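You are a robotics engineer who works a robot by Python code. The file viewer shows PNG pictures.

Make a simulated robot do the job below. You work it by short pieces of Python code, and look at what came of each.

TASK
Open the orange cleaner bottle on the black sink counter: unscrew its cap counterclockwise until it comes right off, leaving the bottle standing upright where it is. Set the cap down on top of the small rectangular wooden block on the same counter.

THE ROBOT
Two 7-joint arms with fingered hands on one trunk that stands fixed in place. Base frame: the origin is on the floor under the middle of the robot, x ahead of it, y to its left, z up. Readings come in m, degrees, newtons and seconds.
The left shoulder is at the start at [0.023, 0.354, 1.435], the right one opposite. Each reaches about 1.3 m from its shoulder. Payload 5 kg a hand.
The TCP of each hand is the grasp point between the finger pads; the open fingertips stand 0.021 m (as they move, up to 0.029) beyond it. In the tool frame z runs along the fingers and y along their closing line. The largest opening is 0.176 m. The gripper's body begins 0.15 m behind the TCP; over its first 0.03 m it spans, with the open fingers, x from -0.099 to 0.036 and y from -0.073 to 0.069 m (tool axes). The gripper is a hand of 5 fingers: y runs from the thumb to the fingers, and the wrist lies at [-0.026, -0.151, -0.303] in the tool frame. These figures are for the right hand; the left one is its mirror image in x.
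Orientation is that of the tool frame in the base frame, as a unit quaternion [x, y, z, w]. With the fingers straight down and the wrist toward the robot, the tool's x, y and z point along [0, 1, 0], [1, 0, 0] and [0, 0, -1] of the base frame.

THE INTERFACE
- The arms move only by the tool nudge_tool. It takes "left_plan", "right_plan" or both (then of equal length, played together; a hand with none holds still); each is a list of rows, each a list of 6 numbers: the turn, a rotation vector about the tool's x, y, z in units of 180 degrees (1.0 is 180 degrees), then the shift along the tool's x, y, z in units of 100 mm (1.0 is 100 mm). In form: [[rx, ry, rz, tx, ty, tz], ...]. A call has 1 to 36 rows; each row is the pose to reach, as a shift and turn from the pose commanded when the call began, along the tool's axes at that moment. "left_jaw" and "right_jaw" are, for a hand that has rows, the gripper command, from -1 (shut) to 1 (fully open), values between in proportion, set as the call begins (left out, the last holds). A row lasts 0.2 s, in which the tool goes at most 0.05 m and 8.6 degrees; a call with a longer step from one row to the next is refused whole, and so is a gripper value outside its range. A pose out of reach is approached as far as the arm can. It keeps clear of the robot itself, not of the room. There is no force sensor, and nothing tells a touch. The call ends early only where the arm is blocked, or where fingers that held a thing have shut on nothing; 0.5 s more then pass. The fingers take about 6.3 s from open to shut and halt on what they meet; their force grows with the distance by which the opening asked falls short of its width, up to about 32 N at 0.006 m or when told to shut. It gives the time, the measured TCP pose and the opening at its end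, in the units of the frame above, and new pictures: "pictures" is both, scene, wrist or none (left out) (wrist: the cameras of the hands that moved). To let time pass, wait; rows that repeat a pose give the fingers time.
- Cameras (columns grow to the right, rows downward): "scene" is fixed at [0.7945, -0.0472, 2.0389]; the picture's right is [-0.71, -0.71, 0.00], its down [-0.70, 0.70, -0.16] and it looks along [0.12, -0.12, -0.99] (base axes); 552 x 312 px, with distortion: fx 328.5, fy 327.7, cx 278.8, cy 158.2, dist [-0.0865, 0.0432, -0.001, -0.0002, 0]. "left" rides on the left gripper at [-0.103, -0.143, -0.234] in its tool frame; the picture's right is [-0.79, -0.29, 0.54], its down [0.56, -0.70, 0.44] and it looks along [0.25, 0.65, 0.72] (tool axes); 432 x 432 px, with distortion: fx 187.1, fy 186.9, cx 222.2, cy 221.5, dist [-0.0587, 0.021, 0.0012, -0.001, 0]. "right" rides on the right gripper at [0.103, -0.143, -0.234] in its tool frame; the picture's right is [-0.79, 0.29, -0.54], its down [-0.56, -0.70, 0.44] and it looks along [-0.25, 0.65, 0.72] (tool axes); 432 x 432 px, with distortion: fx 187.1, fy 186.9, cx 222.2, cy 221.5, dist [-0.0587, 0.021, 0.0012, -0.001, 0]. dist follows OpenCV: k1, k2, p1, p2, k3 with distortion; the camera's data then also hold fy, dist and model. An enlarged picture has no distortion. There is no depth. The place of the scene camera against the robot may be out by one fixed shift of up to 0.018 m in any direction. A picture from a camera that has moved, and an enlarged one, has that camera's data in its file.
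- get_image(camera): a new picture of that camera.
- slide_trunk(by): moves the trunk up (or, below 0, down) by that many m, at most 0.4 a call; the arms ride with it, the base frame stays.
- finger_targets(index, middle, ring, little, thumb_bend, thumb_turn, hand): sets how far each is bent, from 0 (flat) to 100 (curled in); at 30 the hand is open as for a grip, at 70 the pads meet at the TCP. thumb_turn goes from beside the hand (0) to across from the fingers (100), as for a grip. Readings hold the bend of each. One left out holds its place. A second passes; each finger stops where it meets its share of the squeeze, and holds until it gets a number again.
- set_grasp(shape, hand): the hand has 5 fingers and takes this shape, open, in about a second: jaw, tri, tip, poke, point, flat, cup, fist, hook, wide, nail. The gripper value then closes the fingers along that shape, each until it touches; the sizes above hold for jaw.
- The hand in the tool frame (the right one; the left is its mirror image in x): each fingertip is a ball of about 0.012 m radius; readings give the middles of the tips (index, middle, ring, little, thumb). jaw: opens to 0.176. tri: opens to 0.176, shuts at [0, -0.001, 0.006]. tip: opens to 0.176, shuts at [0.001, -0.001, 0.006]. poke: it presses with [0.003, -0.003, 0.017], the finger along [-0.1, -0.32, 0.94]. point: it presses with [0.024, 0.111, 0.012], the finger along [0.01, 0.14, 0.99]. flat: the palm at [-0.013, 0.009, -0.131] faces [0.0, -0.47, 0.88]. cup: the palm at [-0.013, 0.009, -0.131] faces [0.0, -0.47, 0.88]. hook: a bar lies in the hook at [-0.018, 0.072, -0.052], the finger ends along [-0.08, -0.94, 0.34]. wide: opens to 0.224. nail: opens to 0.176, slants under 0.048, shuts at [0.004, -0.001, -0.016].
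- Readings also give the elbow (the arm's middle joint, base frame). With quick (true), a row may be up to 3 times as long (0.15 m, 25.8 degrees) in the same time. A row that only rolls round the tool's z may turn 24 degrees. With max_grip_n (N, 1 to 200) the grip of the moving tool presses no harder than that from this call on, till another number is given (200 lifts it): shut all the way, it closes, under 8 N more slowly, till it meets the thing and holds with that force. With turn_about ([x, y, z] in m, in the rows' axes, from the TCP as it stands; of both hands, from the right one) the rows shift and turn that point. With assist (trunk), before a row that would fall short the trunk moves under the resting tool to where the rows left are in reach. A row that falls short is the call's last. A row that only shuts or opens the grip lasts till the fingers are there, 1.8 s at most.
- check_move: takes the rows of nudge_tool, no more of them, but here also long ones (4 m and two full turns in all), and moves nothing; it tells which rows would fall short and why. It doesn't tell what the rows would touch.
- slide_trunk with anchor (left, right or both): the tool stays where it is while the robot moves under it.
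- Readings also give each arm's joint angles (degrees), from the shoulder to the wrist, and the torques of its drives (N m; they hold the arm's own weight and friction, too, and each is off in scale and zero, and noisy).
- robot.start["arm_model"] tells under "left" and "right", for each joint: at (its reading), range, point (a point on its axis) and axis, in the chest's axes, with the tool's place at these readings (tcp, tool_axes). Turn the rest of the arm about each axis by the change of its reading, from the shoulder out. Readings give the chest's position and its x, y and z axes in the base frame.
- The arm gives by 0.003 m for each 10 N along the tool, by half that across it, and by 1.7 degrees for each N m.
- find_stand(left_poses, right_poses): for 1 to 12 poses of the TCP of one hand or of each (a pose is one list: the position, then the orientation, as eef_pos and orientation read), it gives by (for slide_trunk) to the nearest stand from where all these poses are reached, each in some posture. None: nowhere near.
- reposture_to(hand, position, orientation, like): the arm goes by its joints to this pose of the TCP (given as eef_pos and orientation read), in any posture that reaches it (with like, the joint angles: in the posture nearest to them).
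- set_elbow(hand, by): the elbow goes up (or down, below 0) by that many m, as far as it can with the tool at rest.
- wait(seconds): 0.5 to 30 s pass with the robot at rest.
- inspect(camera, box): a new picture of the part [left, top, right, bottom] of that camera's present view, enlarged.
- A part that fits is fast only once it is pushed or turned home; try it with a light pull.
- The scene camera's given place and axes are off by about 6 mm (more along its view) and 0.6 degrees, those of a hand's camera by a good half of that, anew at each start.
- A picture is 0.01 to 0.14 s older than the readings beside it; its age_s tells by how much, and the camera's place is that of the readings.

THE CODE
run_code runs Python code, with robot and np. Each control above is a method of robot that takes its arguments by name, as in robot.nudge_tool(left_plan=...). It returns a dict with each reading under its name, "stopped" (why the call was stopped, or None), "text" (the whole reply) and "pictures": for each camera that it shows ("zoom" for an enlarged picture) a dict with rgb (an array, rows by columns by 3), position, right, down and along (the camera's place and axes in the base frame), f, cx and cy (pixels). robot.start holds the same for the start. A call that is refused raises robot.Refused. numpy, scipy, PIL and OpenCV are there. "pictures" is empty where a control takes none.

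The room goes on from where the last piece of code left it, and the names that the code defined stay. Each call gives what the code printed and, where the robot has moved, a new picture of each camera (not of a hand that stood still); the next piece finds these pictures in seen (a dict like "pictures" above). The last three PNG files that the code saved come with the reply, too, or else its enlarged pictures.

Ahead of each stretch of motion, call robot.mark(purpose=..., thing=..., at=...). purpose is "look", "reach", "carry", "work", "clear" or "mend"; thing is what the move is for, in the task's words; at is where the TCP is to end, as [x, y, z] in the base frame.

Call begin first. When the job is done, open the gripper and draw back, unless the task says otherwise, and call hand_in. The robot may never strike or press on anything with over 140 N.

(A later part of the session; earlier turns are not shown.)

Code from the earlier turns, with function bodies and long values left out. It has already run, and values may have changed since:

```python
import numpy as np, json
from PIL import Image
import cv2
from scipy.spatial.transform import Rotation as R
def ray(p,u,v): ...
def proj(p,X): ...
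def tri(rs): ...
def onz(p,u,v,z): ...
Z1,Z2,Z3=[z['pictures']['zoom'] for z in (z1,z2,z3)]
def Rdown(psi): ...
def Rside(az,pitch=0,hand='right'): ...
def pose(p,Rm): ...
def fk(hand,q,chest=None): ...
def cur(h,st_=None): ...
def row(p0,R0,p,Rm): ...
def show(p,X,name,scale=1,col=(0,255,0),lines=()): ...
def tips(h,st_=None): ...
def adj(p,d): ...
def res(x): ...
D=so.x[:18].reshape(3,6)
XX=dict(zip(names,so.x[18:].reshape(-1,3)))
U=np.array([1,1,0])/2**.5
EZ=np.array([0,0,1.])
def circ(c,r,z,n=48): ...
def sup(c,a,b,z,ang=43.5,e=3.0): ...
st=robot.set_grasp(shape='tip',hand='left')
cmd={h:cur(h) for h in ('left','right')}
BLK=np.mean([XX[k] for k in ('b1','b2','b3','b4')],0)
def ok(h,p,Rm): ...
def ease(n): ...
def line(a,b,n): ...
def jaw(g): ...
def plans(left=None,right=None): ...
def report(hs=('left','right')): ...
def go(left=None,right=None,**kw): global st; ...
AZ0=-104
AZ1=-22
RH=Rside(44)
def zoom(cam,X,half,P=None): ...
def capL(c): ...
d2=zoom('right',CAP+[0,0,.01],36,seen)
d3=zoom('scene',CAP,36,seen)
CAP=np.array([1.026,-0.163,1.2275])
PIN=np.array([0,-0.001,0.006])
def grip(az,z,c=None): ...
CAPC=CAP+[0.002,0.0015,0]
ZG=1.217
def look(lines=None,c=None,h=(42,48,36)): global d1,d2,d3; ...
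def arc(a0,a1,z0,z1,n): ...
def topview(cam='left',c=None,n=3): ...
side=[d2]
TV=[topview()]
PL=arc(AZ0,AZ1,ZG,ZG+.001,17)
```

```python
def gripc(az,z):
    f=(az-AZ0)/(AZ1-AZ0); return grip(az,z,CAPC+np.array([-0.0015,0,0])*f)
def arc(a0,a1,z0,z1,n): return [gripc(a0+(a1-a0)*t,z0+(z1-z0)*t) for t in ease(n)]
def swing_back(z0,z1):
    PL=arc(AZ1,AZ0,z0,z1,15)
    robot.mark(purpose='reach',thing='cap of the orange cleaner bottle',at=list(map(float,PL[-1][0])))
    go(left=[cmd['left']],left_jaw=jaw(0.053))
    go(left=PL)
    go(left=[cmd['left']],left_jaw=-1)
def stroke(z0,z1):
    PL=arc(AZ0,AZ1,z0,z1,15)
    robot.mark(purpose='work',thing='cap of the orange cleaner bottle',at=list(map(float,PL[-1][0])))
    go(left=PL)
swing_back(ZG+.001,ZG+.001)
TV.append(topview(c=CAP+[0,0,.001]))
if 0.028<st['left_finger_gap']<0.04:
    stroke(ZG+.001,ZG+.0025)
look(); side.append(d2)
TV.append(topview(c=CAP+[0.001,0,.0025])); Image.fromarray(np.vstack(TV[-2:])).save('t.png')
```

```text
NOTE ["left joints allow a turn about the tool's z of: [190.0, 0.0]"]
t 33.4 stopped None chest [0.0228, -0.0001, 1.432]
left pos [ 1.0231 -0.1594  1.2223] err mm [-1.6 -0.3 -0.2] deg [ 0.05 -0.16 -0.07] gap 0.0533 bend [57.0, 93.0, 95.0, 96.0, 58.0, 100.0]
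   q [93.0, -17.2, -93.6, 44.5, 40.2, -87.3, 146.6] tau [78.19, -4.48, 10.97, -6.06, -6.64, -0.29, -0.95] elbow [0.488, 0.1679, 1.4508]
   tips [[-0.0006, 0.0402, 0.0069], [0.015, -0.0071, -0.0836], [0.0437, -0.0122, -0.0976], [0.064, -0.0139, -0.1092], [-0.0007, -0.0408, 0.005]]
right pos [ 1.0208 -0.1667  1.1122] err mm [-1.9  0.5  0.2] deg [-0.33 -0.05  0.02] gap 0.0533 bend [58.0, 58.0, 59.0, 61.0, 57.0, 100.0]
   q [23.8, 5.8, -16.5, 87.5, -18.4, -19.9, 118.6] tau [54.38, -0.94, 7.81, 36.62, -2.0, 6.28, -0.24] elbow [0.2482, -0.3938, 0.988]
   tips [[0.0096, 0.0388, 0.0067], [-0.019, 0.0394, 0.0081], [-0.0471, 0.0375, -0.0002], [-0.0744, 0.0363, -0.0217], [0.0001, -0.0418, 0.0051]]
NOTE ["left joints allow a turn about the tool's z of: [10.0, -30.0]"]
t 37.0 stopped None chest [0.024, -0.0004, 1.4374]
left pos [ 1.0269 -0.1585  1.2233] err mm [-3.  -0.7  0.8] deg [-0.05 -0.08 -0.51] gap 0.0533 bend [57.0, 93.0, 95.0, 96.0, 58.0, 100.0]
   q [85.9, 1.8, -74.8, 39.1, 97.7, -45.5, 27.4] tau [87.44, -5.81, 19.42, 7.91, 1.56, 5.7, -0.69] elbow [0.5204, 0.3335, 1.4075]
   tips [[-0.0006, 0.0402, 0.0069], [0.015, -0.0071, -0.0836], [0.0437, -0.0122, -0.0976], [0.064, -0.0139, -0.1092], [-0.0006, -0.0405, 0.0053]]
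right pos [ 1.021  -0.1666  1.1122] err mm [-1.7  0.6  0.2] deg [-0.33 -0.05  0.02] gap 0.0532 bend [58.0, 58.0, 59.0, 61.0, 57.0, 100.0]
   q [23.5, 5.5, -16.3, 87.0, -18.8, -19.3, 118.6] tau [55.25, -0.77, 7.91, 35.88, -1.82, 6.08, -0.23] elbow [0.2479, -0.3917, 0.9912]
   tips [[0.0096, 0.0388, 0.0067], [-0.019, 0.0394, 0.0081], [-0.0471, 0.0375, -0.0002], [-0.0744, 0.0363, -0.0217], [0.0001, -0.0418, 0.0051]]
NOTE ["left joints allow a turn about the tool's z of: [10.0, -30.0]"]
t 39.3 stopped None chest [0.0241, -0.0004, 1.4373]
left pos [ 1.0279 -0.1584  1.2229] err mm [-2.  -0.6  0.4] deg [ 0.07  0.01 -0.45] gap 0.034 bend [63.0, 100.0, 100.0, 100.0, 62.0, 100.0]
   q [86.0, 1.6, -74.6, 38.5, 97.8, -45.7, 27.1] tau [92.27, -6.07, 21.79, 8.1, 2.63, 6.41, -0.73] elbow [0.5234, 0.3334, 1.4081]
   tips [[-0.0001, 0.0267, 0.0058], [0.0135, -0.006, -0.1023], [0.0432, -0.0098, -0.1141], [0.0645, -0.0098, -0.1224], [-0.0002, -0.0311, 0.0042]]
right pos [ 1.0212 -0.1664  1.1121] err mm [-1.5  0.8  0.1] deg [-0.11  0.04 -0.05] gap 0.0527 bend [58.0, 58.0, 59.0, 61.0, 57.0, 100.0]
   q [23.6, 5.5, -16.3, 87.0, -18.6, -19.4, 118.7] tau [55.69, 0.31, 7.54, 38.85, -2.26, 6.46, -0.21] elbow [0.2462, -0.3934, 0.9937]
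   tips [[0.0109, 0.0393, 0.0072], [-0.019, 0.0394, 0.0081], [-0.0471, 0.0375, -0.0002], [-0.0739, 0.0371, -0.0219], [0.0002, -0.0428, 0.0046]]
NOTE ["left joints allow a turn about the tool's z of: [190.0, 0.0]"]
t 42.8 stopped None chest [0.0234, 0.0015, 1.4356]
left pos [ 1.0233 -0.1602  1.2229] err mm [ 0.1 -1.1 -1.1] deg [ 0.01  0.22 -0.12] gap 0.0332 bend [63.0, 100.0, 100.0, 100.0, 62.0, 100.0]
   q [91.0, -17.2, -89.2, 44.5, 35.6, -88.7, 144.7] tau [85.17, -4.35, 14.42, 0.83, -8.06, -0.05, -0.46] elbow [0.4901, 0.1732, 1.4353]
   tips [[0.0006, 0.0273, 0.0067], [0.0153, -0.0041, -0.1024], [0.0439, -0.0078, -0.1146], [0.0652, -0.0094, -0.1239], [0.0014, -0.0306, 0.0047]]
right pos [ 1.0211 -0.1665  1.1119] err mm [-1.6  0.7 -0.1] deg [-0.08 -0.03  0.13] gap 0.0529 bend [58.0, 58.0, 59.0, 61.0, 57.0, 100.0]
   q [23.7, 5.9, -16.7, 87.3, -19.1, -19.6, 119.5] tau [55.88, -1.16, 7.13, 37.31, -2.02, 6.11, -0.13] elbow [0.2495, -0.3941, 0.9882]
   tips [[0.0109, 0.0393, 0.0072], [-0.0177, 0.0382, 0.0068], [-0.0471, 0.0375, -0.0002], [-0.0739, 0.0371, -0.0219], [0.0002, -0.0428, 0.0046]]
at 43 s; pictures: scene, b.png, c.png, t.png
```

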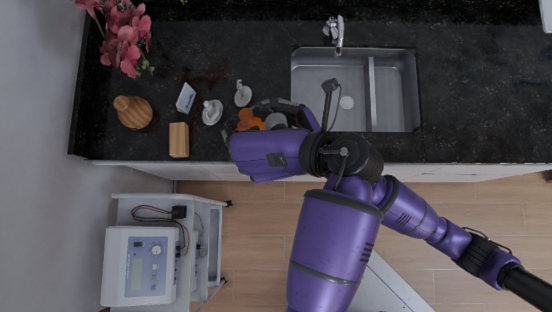

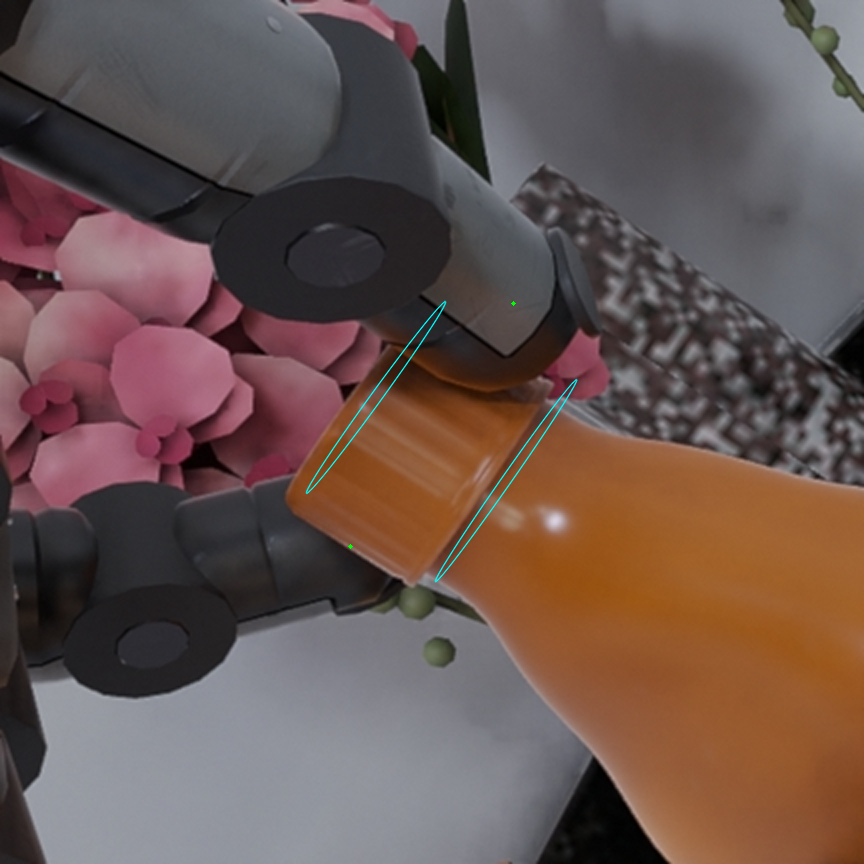

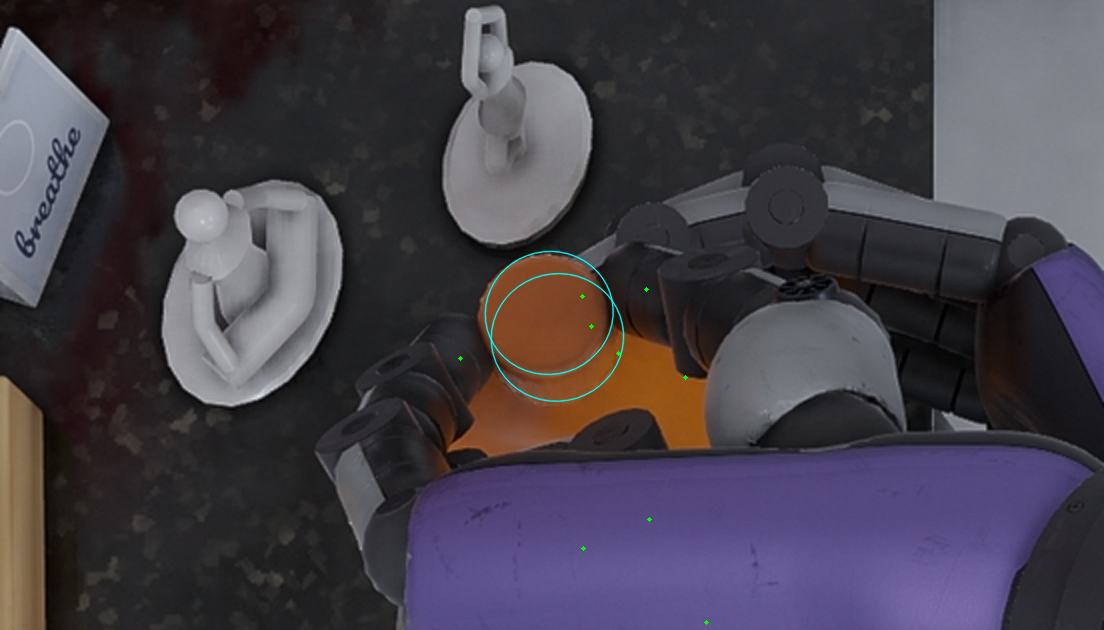

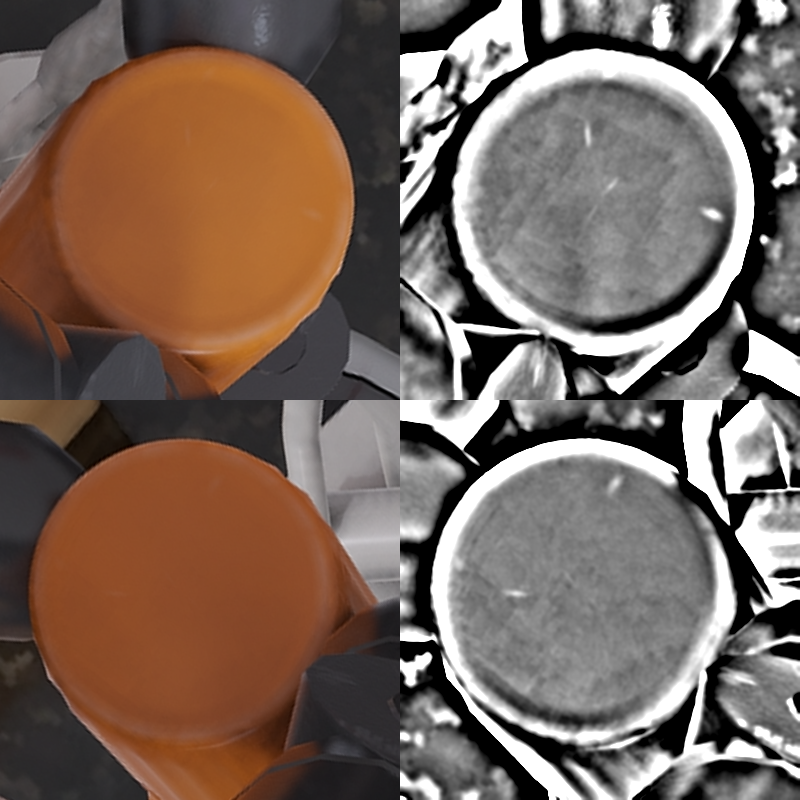

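```python
def report(hs=('left','right')):
    print('t',st['time_s'],'stopped',st['stopped'])
    for h in hs:
        p,Rm=cur(h)
        print(' ',h,p,'err',np.round((p-cmd[h][0])*1e3,1),np.round(np.degrees(R.from_matrix(Rm@cmd[h][1].T).as_rotvec()),2),'gap',st[h+'_finger_gap'],'tau',st[h+'_joint torques'])
swing_back(ZG+.0025,ZG+.0025)
if 0.028<st['left_finger_gap']<0.04:
    stroke(ZG+.0025,ZG+.0045)
look(); side.append(d2)
TV.append(topview(c=CAP+[0.001,0,.0035])); Image.fromarray(np.vstack(TV[-2:])).save('t.png')
```

```text
NOTE ["left joints allow a turn about the tool's z of: [190.0, -10.0]"]
t 44.9 stopped None
  left [ 1.0219 -0.1615  1.2256] err [-1.3 -2.4  1.6] [ 0.1   0.09 -0.07] gap 0.054 tau [77.75, -5.48, 13.31, -1.4, -6.49, -0.03, -0.89]
  right [ 1.0212 -0.1666  1.112 ] err [-1.5  0.6  0. ] [-0.08 -0.03  0.13] gap 0.0524 tau [57.69, -1.59, 8.01, 39.02, -2.02, 6.69, -0.25]
NOTE ["left joints allow a turn about the tool's z of: [10.0, -30.0]"]
t 48.5 stopped None
  left [ 1.0274 -0.1586  1.2246] err [-2.5 -0.8  0.6] [ 0.05 -0.1  -0.76] gap 0.054 tau [87.07, -6.65, 19.8, 9.42, 2.22, 5.67, -0.85]
  right [ 1.0214 -0.1666  1.1122] err [-1.3  0.6  0.2] [-0.27 -0.2   0.02] gap 0.0529 tau [55.26, -3.33, 6.38, 36.98, -1.96, 6.17, -0.1]
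NOTE ["left joints allow a turn about the tool's z of: [10.0, -30.0]"]
t 50.8 stopped None
  left [ 1.0274 -0.1586  1.2243] err [-2.5 -0.8  0.3] [-0.01  0.04 -0.63] gap 0.0315 tau [92.98, -5.94, 22.85, 8.84, 2.64, 6.77, -0.66]
  right [ 1.0217 -0.1674  1.1133] err [-1.  -0.2  1.3] [-0.27 -0.2   0.02] gap 0.0529 tau [54.72, -0.51, 8.14, 36.47, -2.3, 6.4, -0.34]
NOTE ["left joints allow a turn about the tool's z of: [190.0, -10.0]"]
t 54.1 stopped None
  left [ 1.0226 -0.1605  1.2266] err [-0.6 -1.4  0.6] [ 0.06  0.06 -0.34] gap 0.0307 tau [87.05, -3.71, 16.12, -2.02, -8.53, -0.46, 0.0]
  right [ 1.0212 -0.1676  1.1132] err [-1.5 -0.4  1.2] [-0.26 -0.02  0.1 ] gap 0.0532 tau [53.66, 0.38, 6.14, 36.36, -2.1, 5.78, 0.03]
at 54 s; pictures: scene, b.png, c.png, t.png
```

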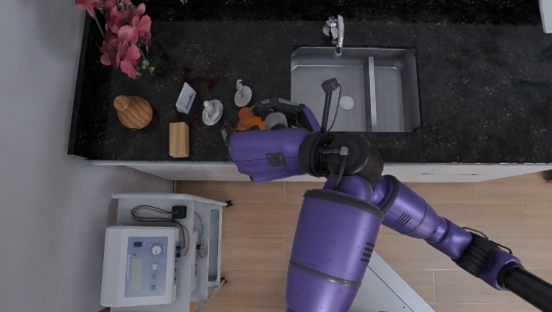

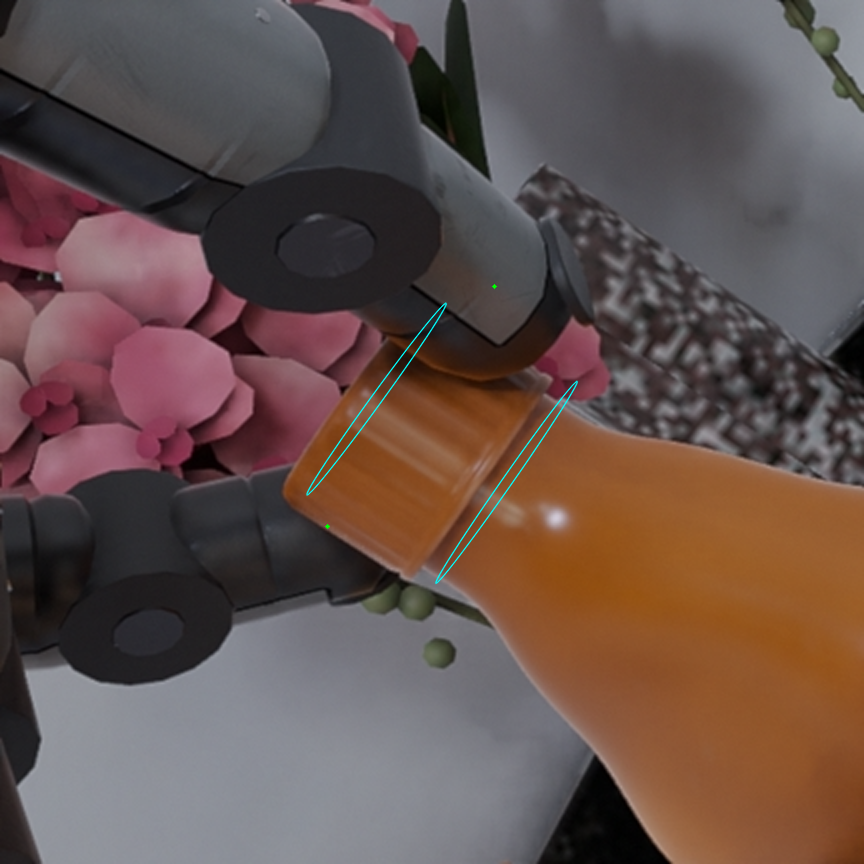

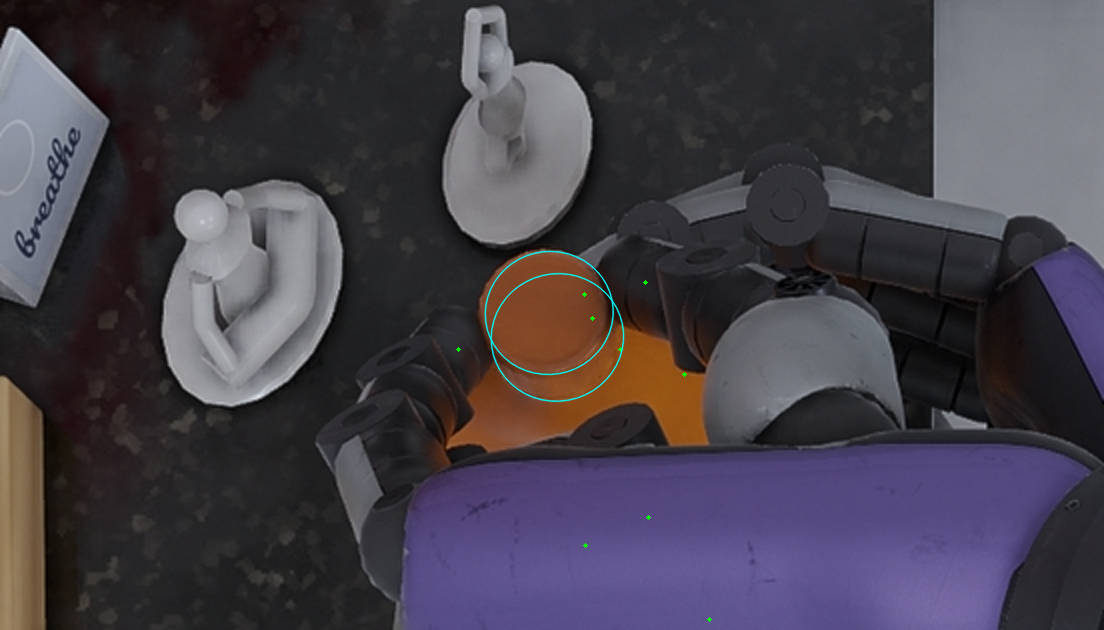

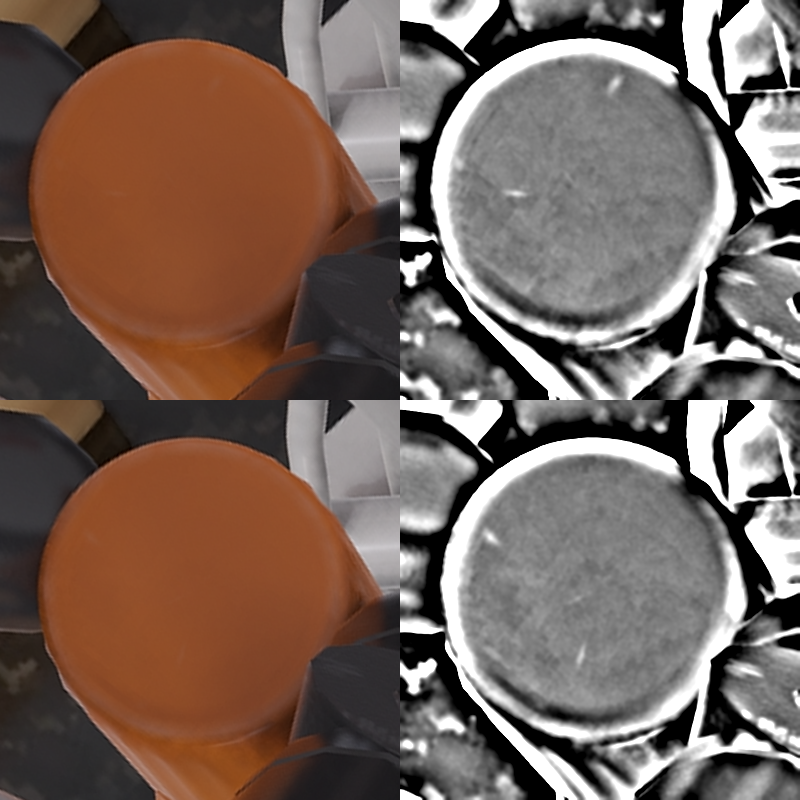

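```python
def sideview(z=None):
    z=z or zoom('right',CAP-[0,0,.012],48)
    n=np.r_[(CAP-z['position'])[:2],0];n/=np.linalg.norm(n);r=np.cross(n,EZ)
    A,B=np.meshgrid(np.linspace(-.04,.04,480),np.linspace(.02,-.06,480))
    X=CAP+A.reshape(-1,1)*r+B.reshape(-1,1)*EZ
    uv=proj(z,X).reshape(480,480,2).astype(np.float32)
    im=cv2.remap(np.ascontiguousarray(z['rgb']).astype(np.uint8),uv[...,0],uv[...,1],cv2.INTER_CUBIC)
    for k in range(0,480,30): im[k,225:255:3]=(0,255,255)
    return im
swing_back(ZG+.0045,ZG+.0025)
sv0=sideview()
if 0.028<st['left_finger_gap']<0.04:
    stroke(ZG+.0025,ZG+.006)
sv1=sideview()
Image.fromarray(np.vstack([np.hstack([sideview(z) for z in side[:3]]),np.hstack([sideview(side[3]),sv0,sv1])])).save('s.png')
TV.append(topview(c=CAP+[0.001,0,.0045])); Image.fromarray(np.vstack(TV[-2:])).save('t.png')
```

```text
NOTE ["left joints allow a turn about the tool's z of: [190.0, -10.0]"]
t 56.2 stopped None
  left [ 1.0205 -0.1609  1.2269] err [-2.7 -1.8  0.9] [ 0.04 -0.05 -0.33] gap 0.0553 tau [77.99, -3.13, 12.96, -0.78, -6.43, -0.2, -0.54]
  right [ 1.0216 -0.1679  1.1117] err [-1.1 -0.7 -0.3] [-0.18  0.01  0.02] gap 0.0532 tau [55.76, -1.26, 8.52, 37.38, -2.03, 6.22, -0.25]
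NOTE ["left joints allow a turn about the tool's z of: [10.0, -30.0]"]
t 59.8 stopped None
  left [ 1.0263 -0.1585  1.2254] err [-3.6 -0.7  1.4] [ 0.07  0.07 -0.3 ] gap 0.0548 tau [89.62, -5.34, 19.46, 9.71, 1.76, 5.81, -0.4]
  right [ 1.0216 -0.1679  1.1118] err [-1.1 -0.7 -0.2] [-0.18  0.01  0.02] gap 0.0528 tau [56.67, -0.98, 7.11, 36.54, -1.96, 6.28, -0.12]
NOTE ["left joints allow a turn about the tool's z of: [10.0, -30.0]"]
t 61.7 stopped None
  left [ 1.0273 -0.1598  1.2247] err [-2.6 -2.   0.7] [-0.01  0.   -0.27] gap 0.0341 tau [89.93, -6.89, 19.45, 7.71, 2.1, 4.97, -0.45]
  right [ 1.0214 -0.1676  1.1118] err [-1.3 -0.4 -0.2] [-0.18  0.01  0.02] gap 0.0527 tau [55.12, 1.13, 8.5, 36.75, -1.91, 6.12, 0.04]
NOTE ["left joints allow a turn about the tool's z of: [190.0, -10.0]"]
t 65.2 stopped None
  left [ 1.0215 -0.1597  1.2297] err [-1.7 -0.6  2.2] [-0.05 -0.25  0.14] gap 0.034 tau [76.18, -4.29, 13.45, -0.66, -6.13, -0.36, -0.72]
  right [ 1.0215 -0.1681  1.1119] err [-1.2 -0.9 -0.1] [-0.42 -0.26  0.02] gap 0.0533 tau [53.96, -0.77, 7.61, 38.03, -1.85, 5.86, -0.14]
at 65 s; pictures: scene, left, s.png, t.png
```

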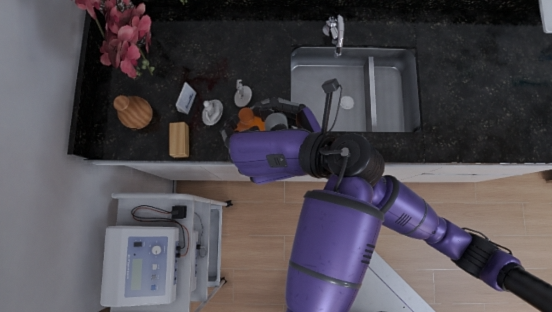

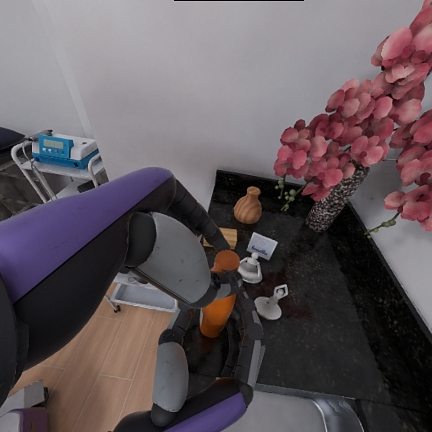

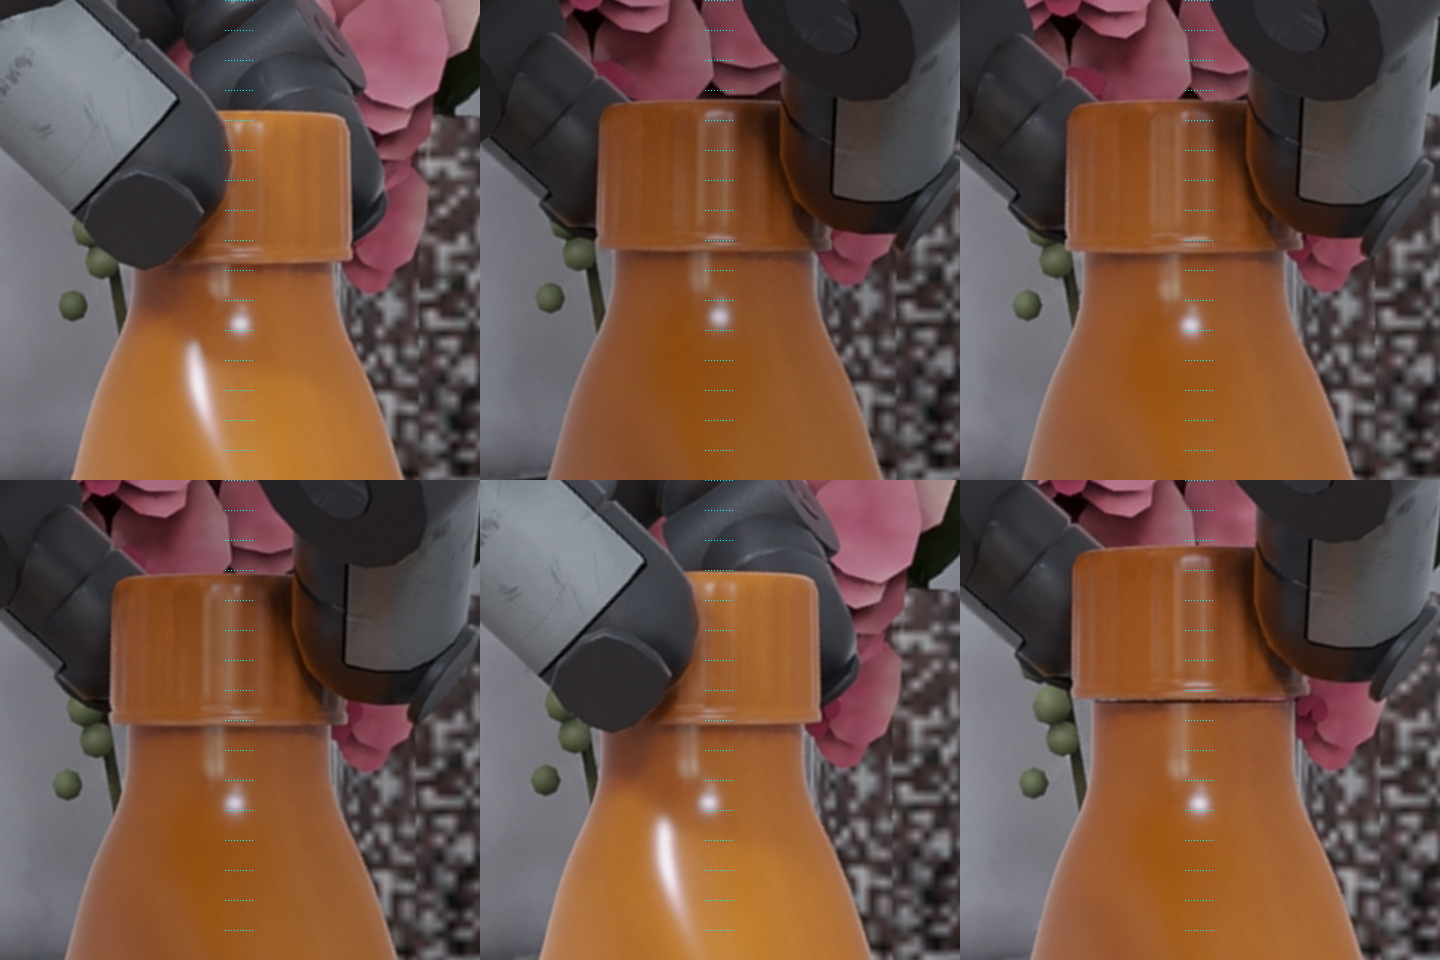

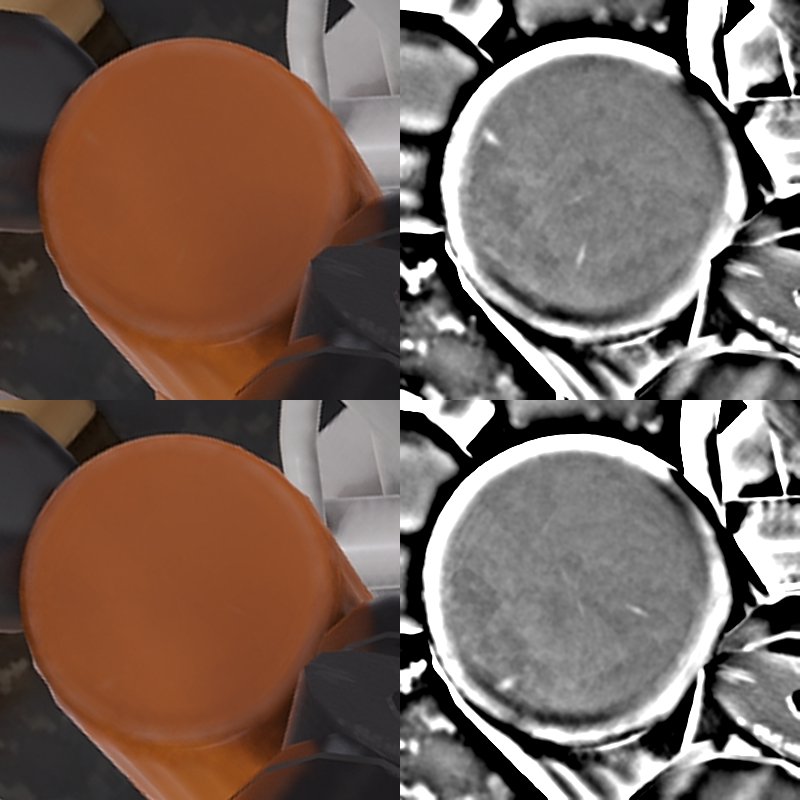

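```python
def bez(P,t):
    P=[np.array(p,float) for p in P]
    while len(P)>1: P=[a*(1-t)+b*t for a,b in zip(P[:-1],P[1:])]
    return P[0]
p0=cmd['left'][0]+cmd['left'][1]@PIN
OFF=np.array([0.002,0.001,-0.001])
AZB=-49
pe=BLK+OFF+[0,0,0.0144+0.03]
ctrl=[p0,p0+[0,0,.06],np.r_[(0.6*p0+0.4*pe)[:2],1.29],np.r_[pe[:2],1.26],pe]
PL=[]
for t in ease(22):
    c=bez(ctrl,t); f=min(1,t/0.8); f=f*f*(3-2*f)
    PL.append(grip(AZ1+(AZB-AZ1)*f,c[2],c))
hp=np.array([[0,-.031,.005],[0,-.05,-.04],[-.005,-.07,-.11],[0,.026,.007],[.02,.02,-.04],[.046,.02,-.05],[.072,.02,-.065],[.085,.04,-.13],[.08,-.05,-.19],[.026,-.151,-.303],[-.103,-.143,-.234]]);hr=np.array([.016,.02,.035,.013,.015,.015,.015,.025,.035,.07,.03])
bp=np.vstack([sup(CAP,.05,.03,z) for z in (1.0,1.05,1.1,1.14)]+[circ(CAP,.03,1.175),circ(CAP,.017,1.21)])
print([round(float((np.linalg.norm((p+hp@Rm.T)[:,None]-bp,axis=2).min(1)-hr).min()),3) for p,Rm in PL])
r=robot.check_move(**plans(PL));print(r['text'])
if r['text'].startswith('every'):
    robot.mark(purpose='carry',thing='cap onto the small rectangular wooden block',at=list(map(float,PL[-1][0]-[0,0,.03])))
    go(left=PL)
    BT=np.array([XX[k] for k in ('b1','b2','b4','b3')])
    e1=zoom('left',BLK,52);e2=zoom('right',BLK+[0,0,.02],40);e3=zoom('scene',BLK,36)
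    pc=cur('left')[0]+cur('left')[1]@[0,-.002,.006]
    L=[BT,circ(pc,.0185,pc[2]+.0105),circ(pc,.0197,pc[2]-.0144)]
    show(e1,None,'a.png',2,lines=L);show(e2,None,'b.png',2,lines=L);show(adj(e3,D[0]),None,'c.png',2,lines=L)
```

```text
[0.003, 0.006, 0.011, 0.017, 0.024, 0.031, 0.038, 0.042, 0.047, 0.055, 0.068, 0.084, 0.101, 0.114, 0.121, 0.125, 0.124, 0.125, 0.123, 0.119, 0.117, 0.116]
every row is in reach
left fingertips at the last pose, as now bent (base frame): [[1.207, 0.032, 1.069], [1.128, 0.077, 1.139], [1.106, 0.096, 1.128], [1.09, 0.112, 1.122], [1.161, -0.004, 1.069]]
NOTE ["left joints allow a turn about the tool's z of: [60.0, -10.0]"]
t 70.1 stopped None
  left [1.1837 0.0195 1.0738] err [-0.9 -0.9  2.5] [-0.26  0.22 -0.25] gap 0.0329 tau [92.03, -7.6, 15.41, 3.57, -4.12, 3.32, -0.17]
  right [ 1.0214 -0.168   1.1119] err [-1.3 -0.8 -0.1] [-0.33 -0.05  0.02] gap 0.0533 tau [54.78, -2.76, 7.75, 38.29, -1.76, 6.23, -0.18]
at 70 s; pictures: scene, left, a.png, b.png, c.png
```

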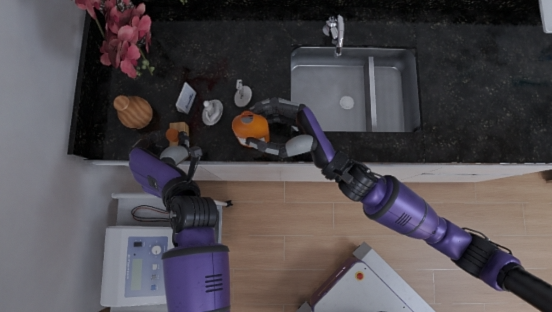

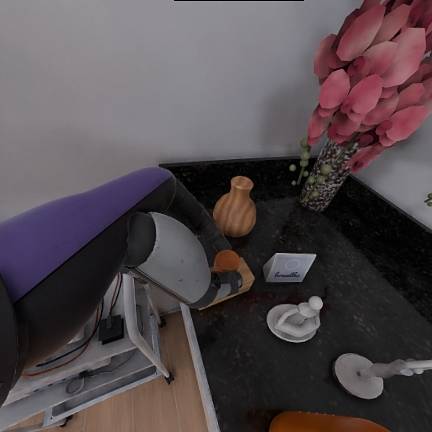

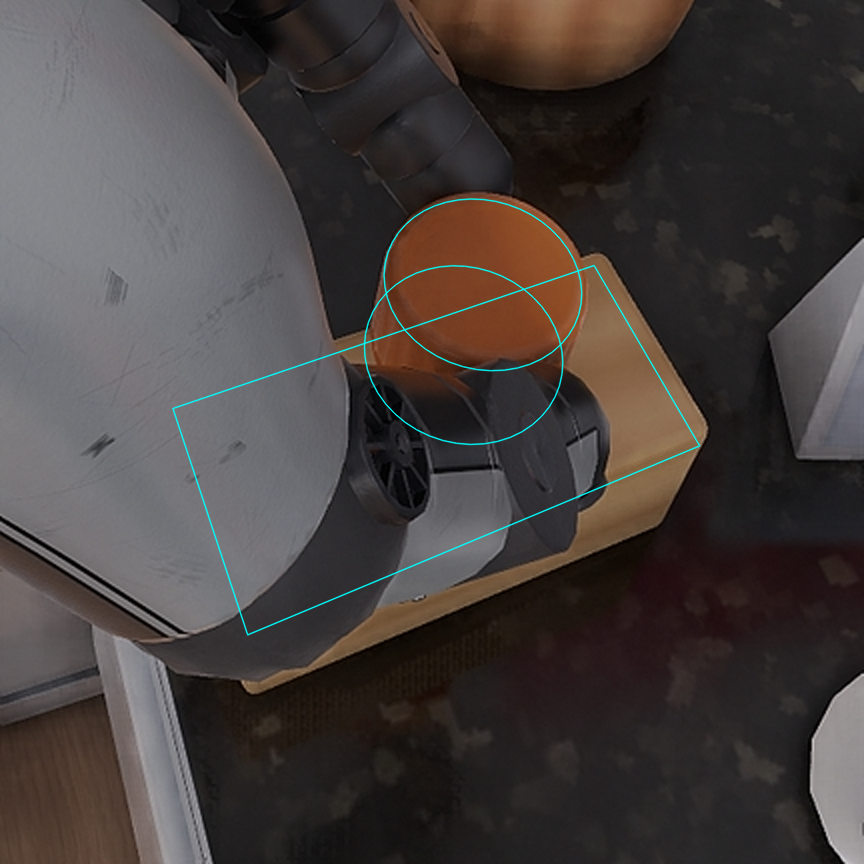

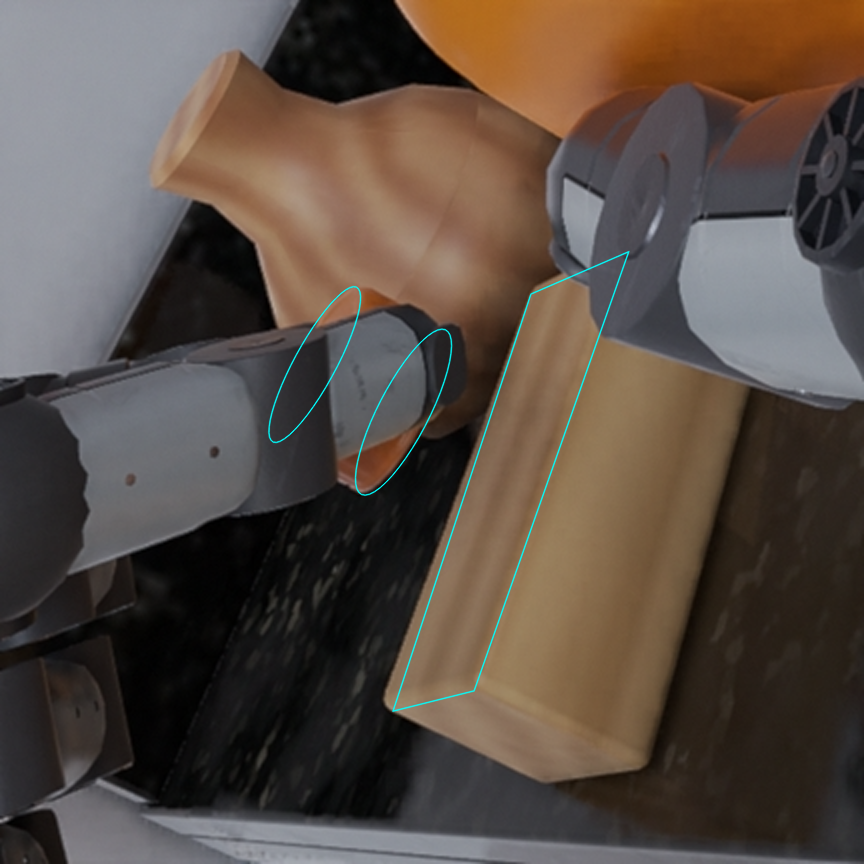

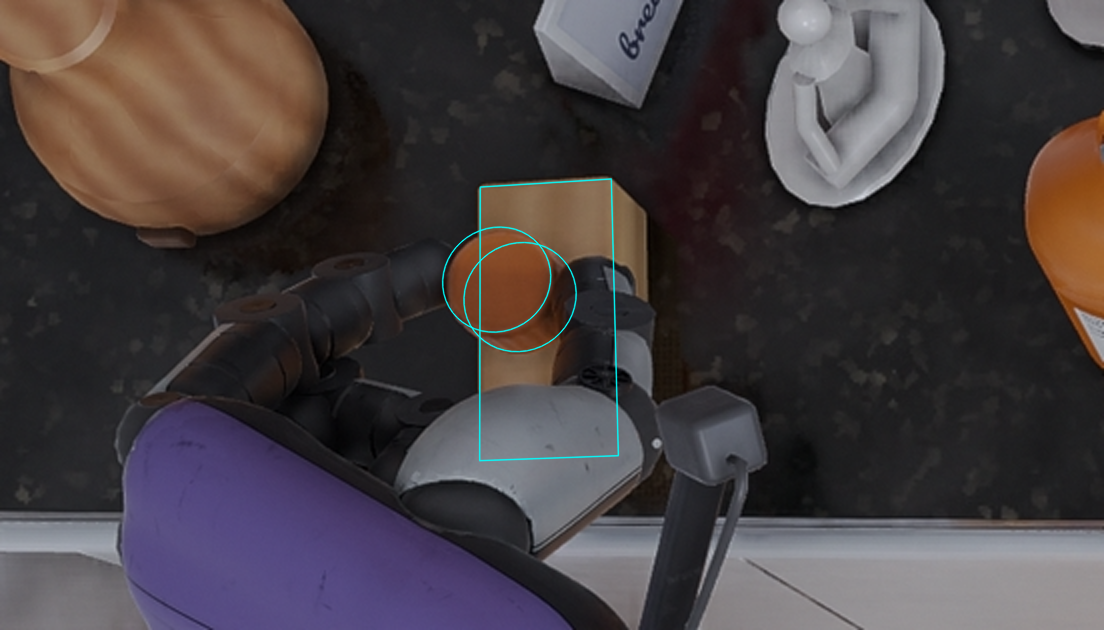

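```python
tgt=(cmd['left'][0]+[0,0,-0.0295]-0.001*U,cmd['left'][1])
PL=line(cmd['left'],tgt,8)
r=robot.check_move(**plans(PL));print(r['text'])
def look2():
    global e1,e2,e3
    e1=zoom('left',BLK,45);e2=zoom('right',BLK+[0,0,.01],30);e3=zoom('scene',BLK,26)
    pc=cur('left')[0]+cur('left')[1]@[0,-.002,.006]; print('pinch',pc)
    show(e1,None,'a.png',2);show(e2,None,'b.png',2,lines=[circ(BLK,.0197,1.0245)]);show(adj(e3,D[0]),None,'c.png',2)
if r['text'].startswith('every'):
    robot.mark(purpose='carry',thing='cap onto the small rectangular wooden block',at=list(map(float,tgt[0])))
    go(left=PL); look2()
```

```text
every row is in reach
left fingertips at the last pose, as now bent (base frame): [[1.207, 0.031, 1.04], [1.127, 0.076, 1.11], [1.106, 0.097, 1.099], [1.089, 0.111, 1.092], [1.161, -0.003, 1.04]]
NOTE ["left joints allow a turn about the tool's z of: [60.0, 0.0]"]
t 72.1 stopped None
  left [1.1826 0.0185 1.0439] err [-1.3 -1.2  2.1] [-0.12  0.16 -0.31] gap 0.0329 tau [91.33, -9.25, 12.39, 3.05, -4.06, 3.4, -0.28]
  right [ 1.0216 -0.1682  1.1119] err [-1.1 -1.  -0.1] [-0.27 -0.2   0.02] gap 0.0533 tau [56.12, -1.91, 8.07, 36.79, -1.84, 6.27, -0.18]
pinch [1.1837 0.0141 1.0394]
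at 72 s; pictures: scene, left, a.png, b.png, c.png
```

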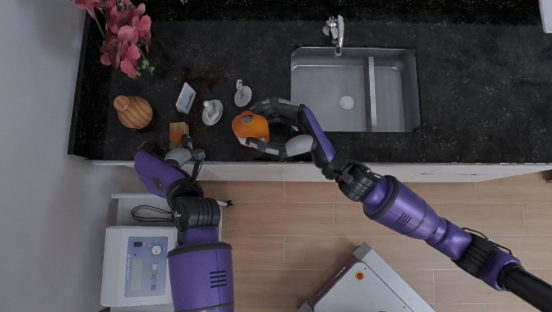

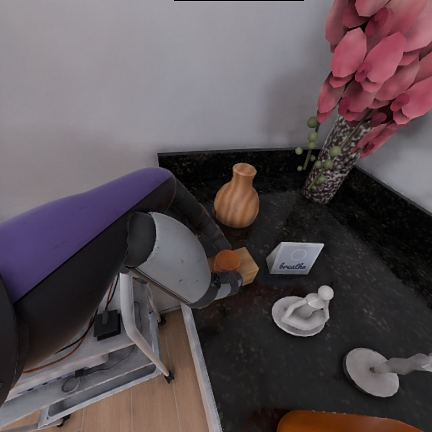

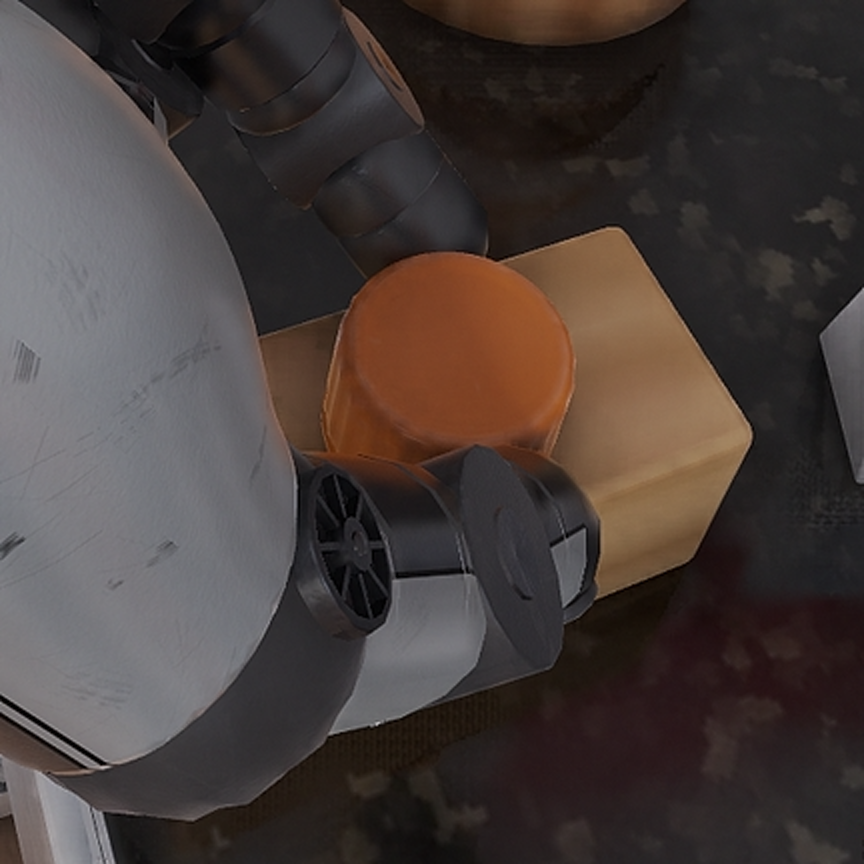

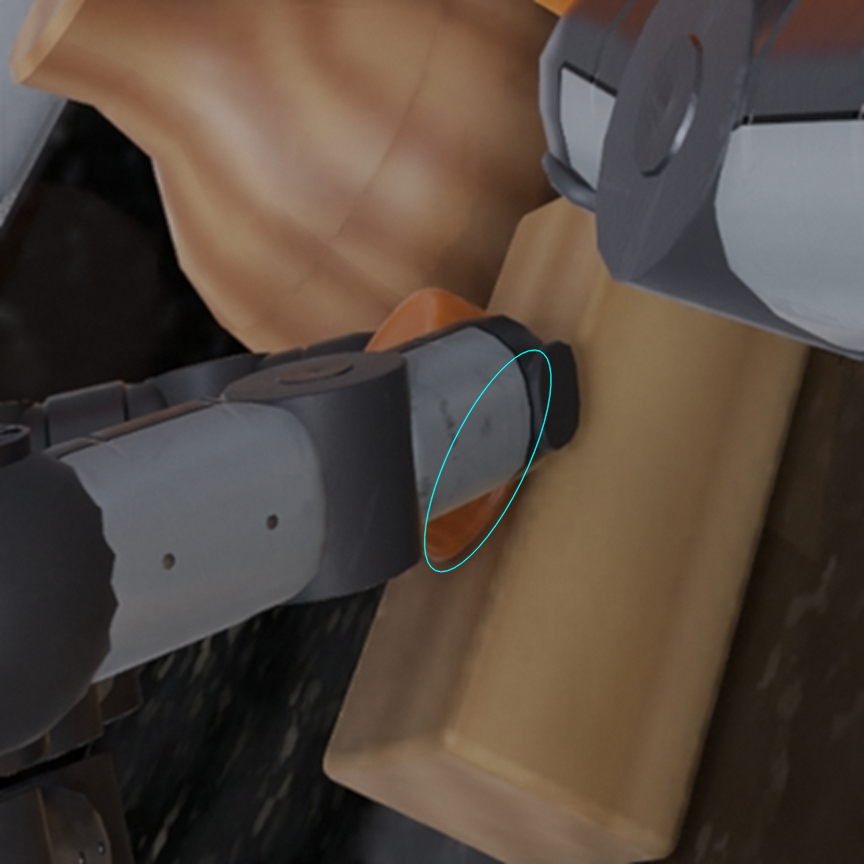

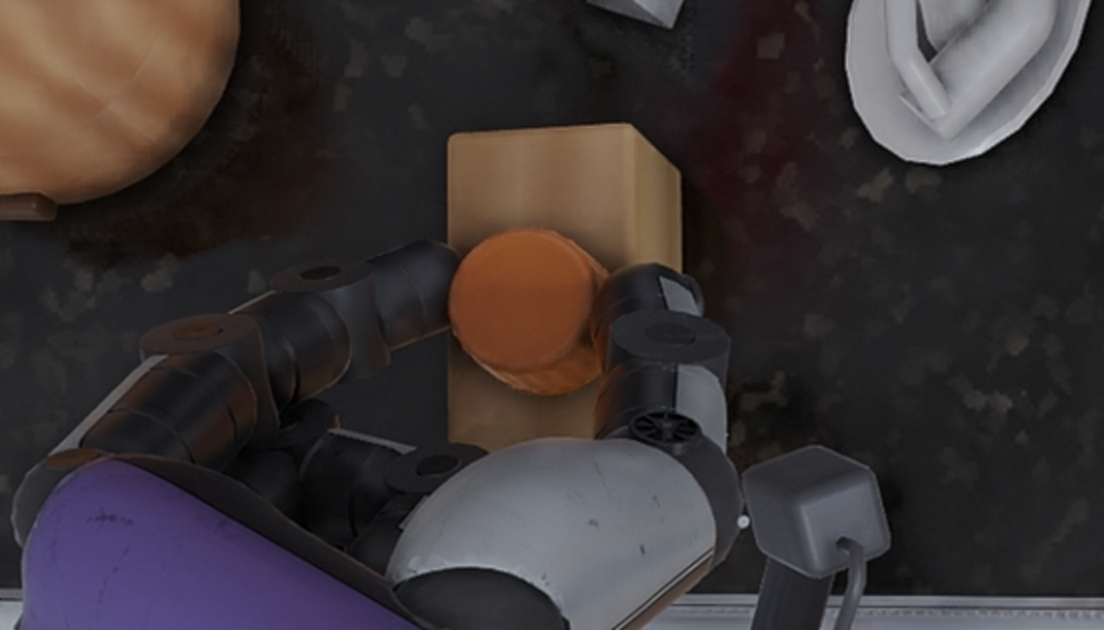

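```python
tgt=(cmd['left'][0]+[0,0,-0.0018],cmd['left'][1])
go(left=line(cmd['left'],tgt,2))
endL=(cmd['left'][0]-0.14*cmd['left'][1][:,2]+[0,0,0.03],cmd['left'][1])
endR=(cmd['right'][0]-0.16*RH[:,2]+[0,0,0.03],RH)
robot.mark(purpose='clear',thing='cap and orange cleaner bottle',at=list(map(float,endL[0])))
go(left=[cmd['left']],right=[cmd['right']],left_jaw=jaw(0.062),right_jaw=jaw(0.088))
PL=line(cmd['left'],endL,12);PR=line(cmd['right'],endR,12)
r=robot.check_move(**plans(PL,PR));print(r['text'])
if r['text'].startswith('every') and st['left_finger_gap']>0.052 and st['right_finger_gap']>0.076:
    go(PL,PR)
    g1=robot.inspect(camera='scene',box=[150,70,290,170])['pictures']['zoom']
    Image.fromarray(np.vstack([Z1['rgb'],g1['rgb']]).astype(np.uint8)).resize((828,945)).save('a.png')
    show(zoom('right',(BLK+CAP)/2,85),None,'b.png',2);show(zoom('left',BLK,45),None,'c.png',2)
```

```text
NOTE ["left joints allow a turn about the tool's z of: [60.0, 0.0]"]
t 72.8 stopped None
  left [1.1821 0.0191 1.043 ] err [-1.8 -0.6  3. ] [-0.16  0.18 -0.21] gap 0.0329 tau [86.66, -8.72, 13.03, -0.06, -3.29, 3.3, -0.73]
  right [ 1.0213 -0.168   1.1119] err [-1.4 -0.8 -0.1] [-0.33 -0.05  0.02] gap 0.0533 tau [54.57, -1.87, 7.65, 36.62, -2.22, 6.64, -0.09]
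NOTE ["left joints allow a turn about the tool's z of: [60.0, 0.0]", "right joints allow a turn about the tool's z of: [170.0, -130.0]"]
t 74.5 stopped None
  left [1.1818 0.0191 1.0411] err [-2.1 -0.6  1.1] [-0.08  0.19 -0.03] gap 0.0609 tau [90.33, -7.76, 12.03, 3.72, -3.62, 3.44, -0.2]
  right [ 1.0217 -0.168   1.1116] err [-1.  -0.8 -0.4] [-0.03  0.08  0.02] gap 0.0879 tau [56.95, -1.28, 8.11, 39.8, -2.02, 6.75, -0.31]
every row is in reach
left fingertips at the last pose, as now bent (base frame): [[1.157, 0.115, 1.171], [1.073, 0.136, 1.227], [1.048, 0.156, 1.22], [1.032, 0.171, 1.214], [1.089, 0.057, 1.172]]
right fingertips at the last pose, as now bent (base frame): [[0.95, -0.314, 1.153], [0.95, -0.314, 1.124], [0.945, -0.319, 1.095], [0.933, -0.337, 1.069], [0.869, -0.233, 1.143]]
NOTE ["left joints allow a turn about the tool's z of: [100.0, -50.0]", "right joints allow a turn about the tool's z of: [150.0, -320.0]"]
t 77.4 stopped None
  left [1.121  0.089  1.1748] err [-1.4 -1.4  0.7] [ 0.01 -0.13  0.03] gap 0.0609 tau [85.61, -4.71, 25.69, 1.61, -5.59, 2.38, -0.76]
  right [ 0.906  -0.2793  1.1433] err [-1.6 -1.   1.3] [-0.18  0.01  0.02] gap 0.0879 tau [43.01, 13.05, 15.86, 35.49, -2.47, 6.65, -0.2]
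at 77 s; pictures: scene, right, left, a.png, b.png, c.png
```

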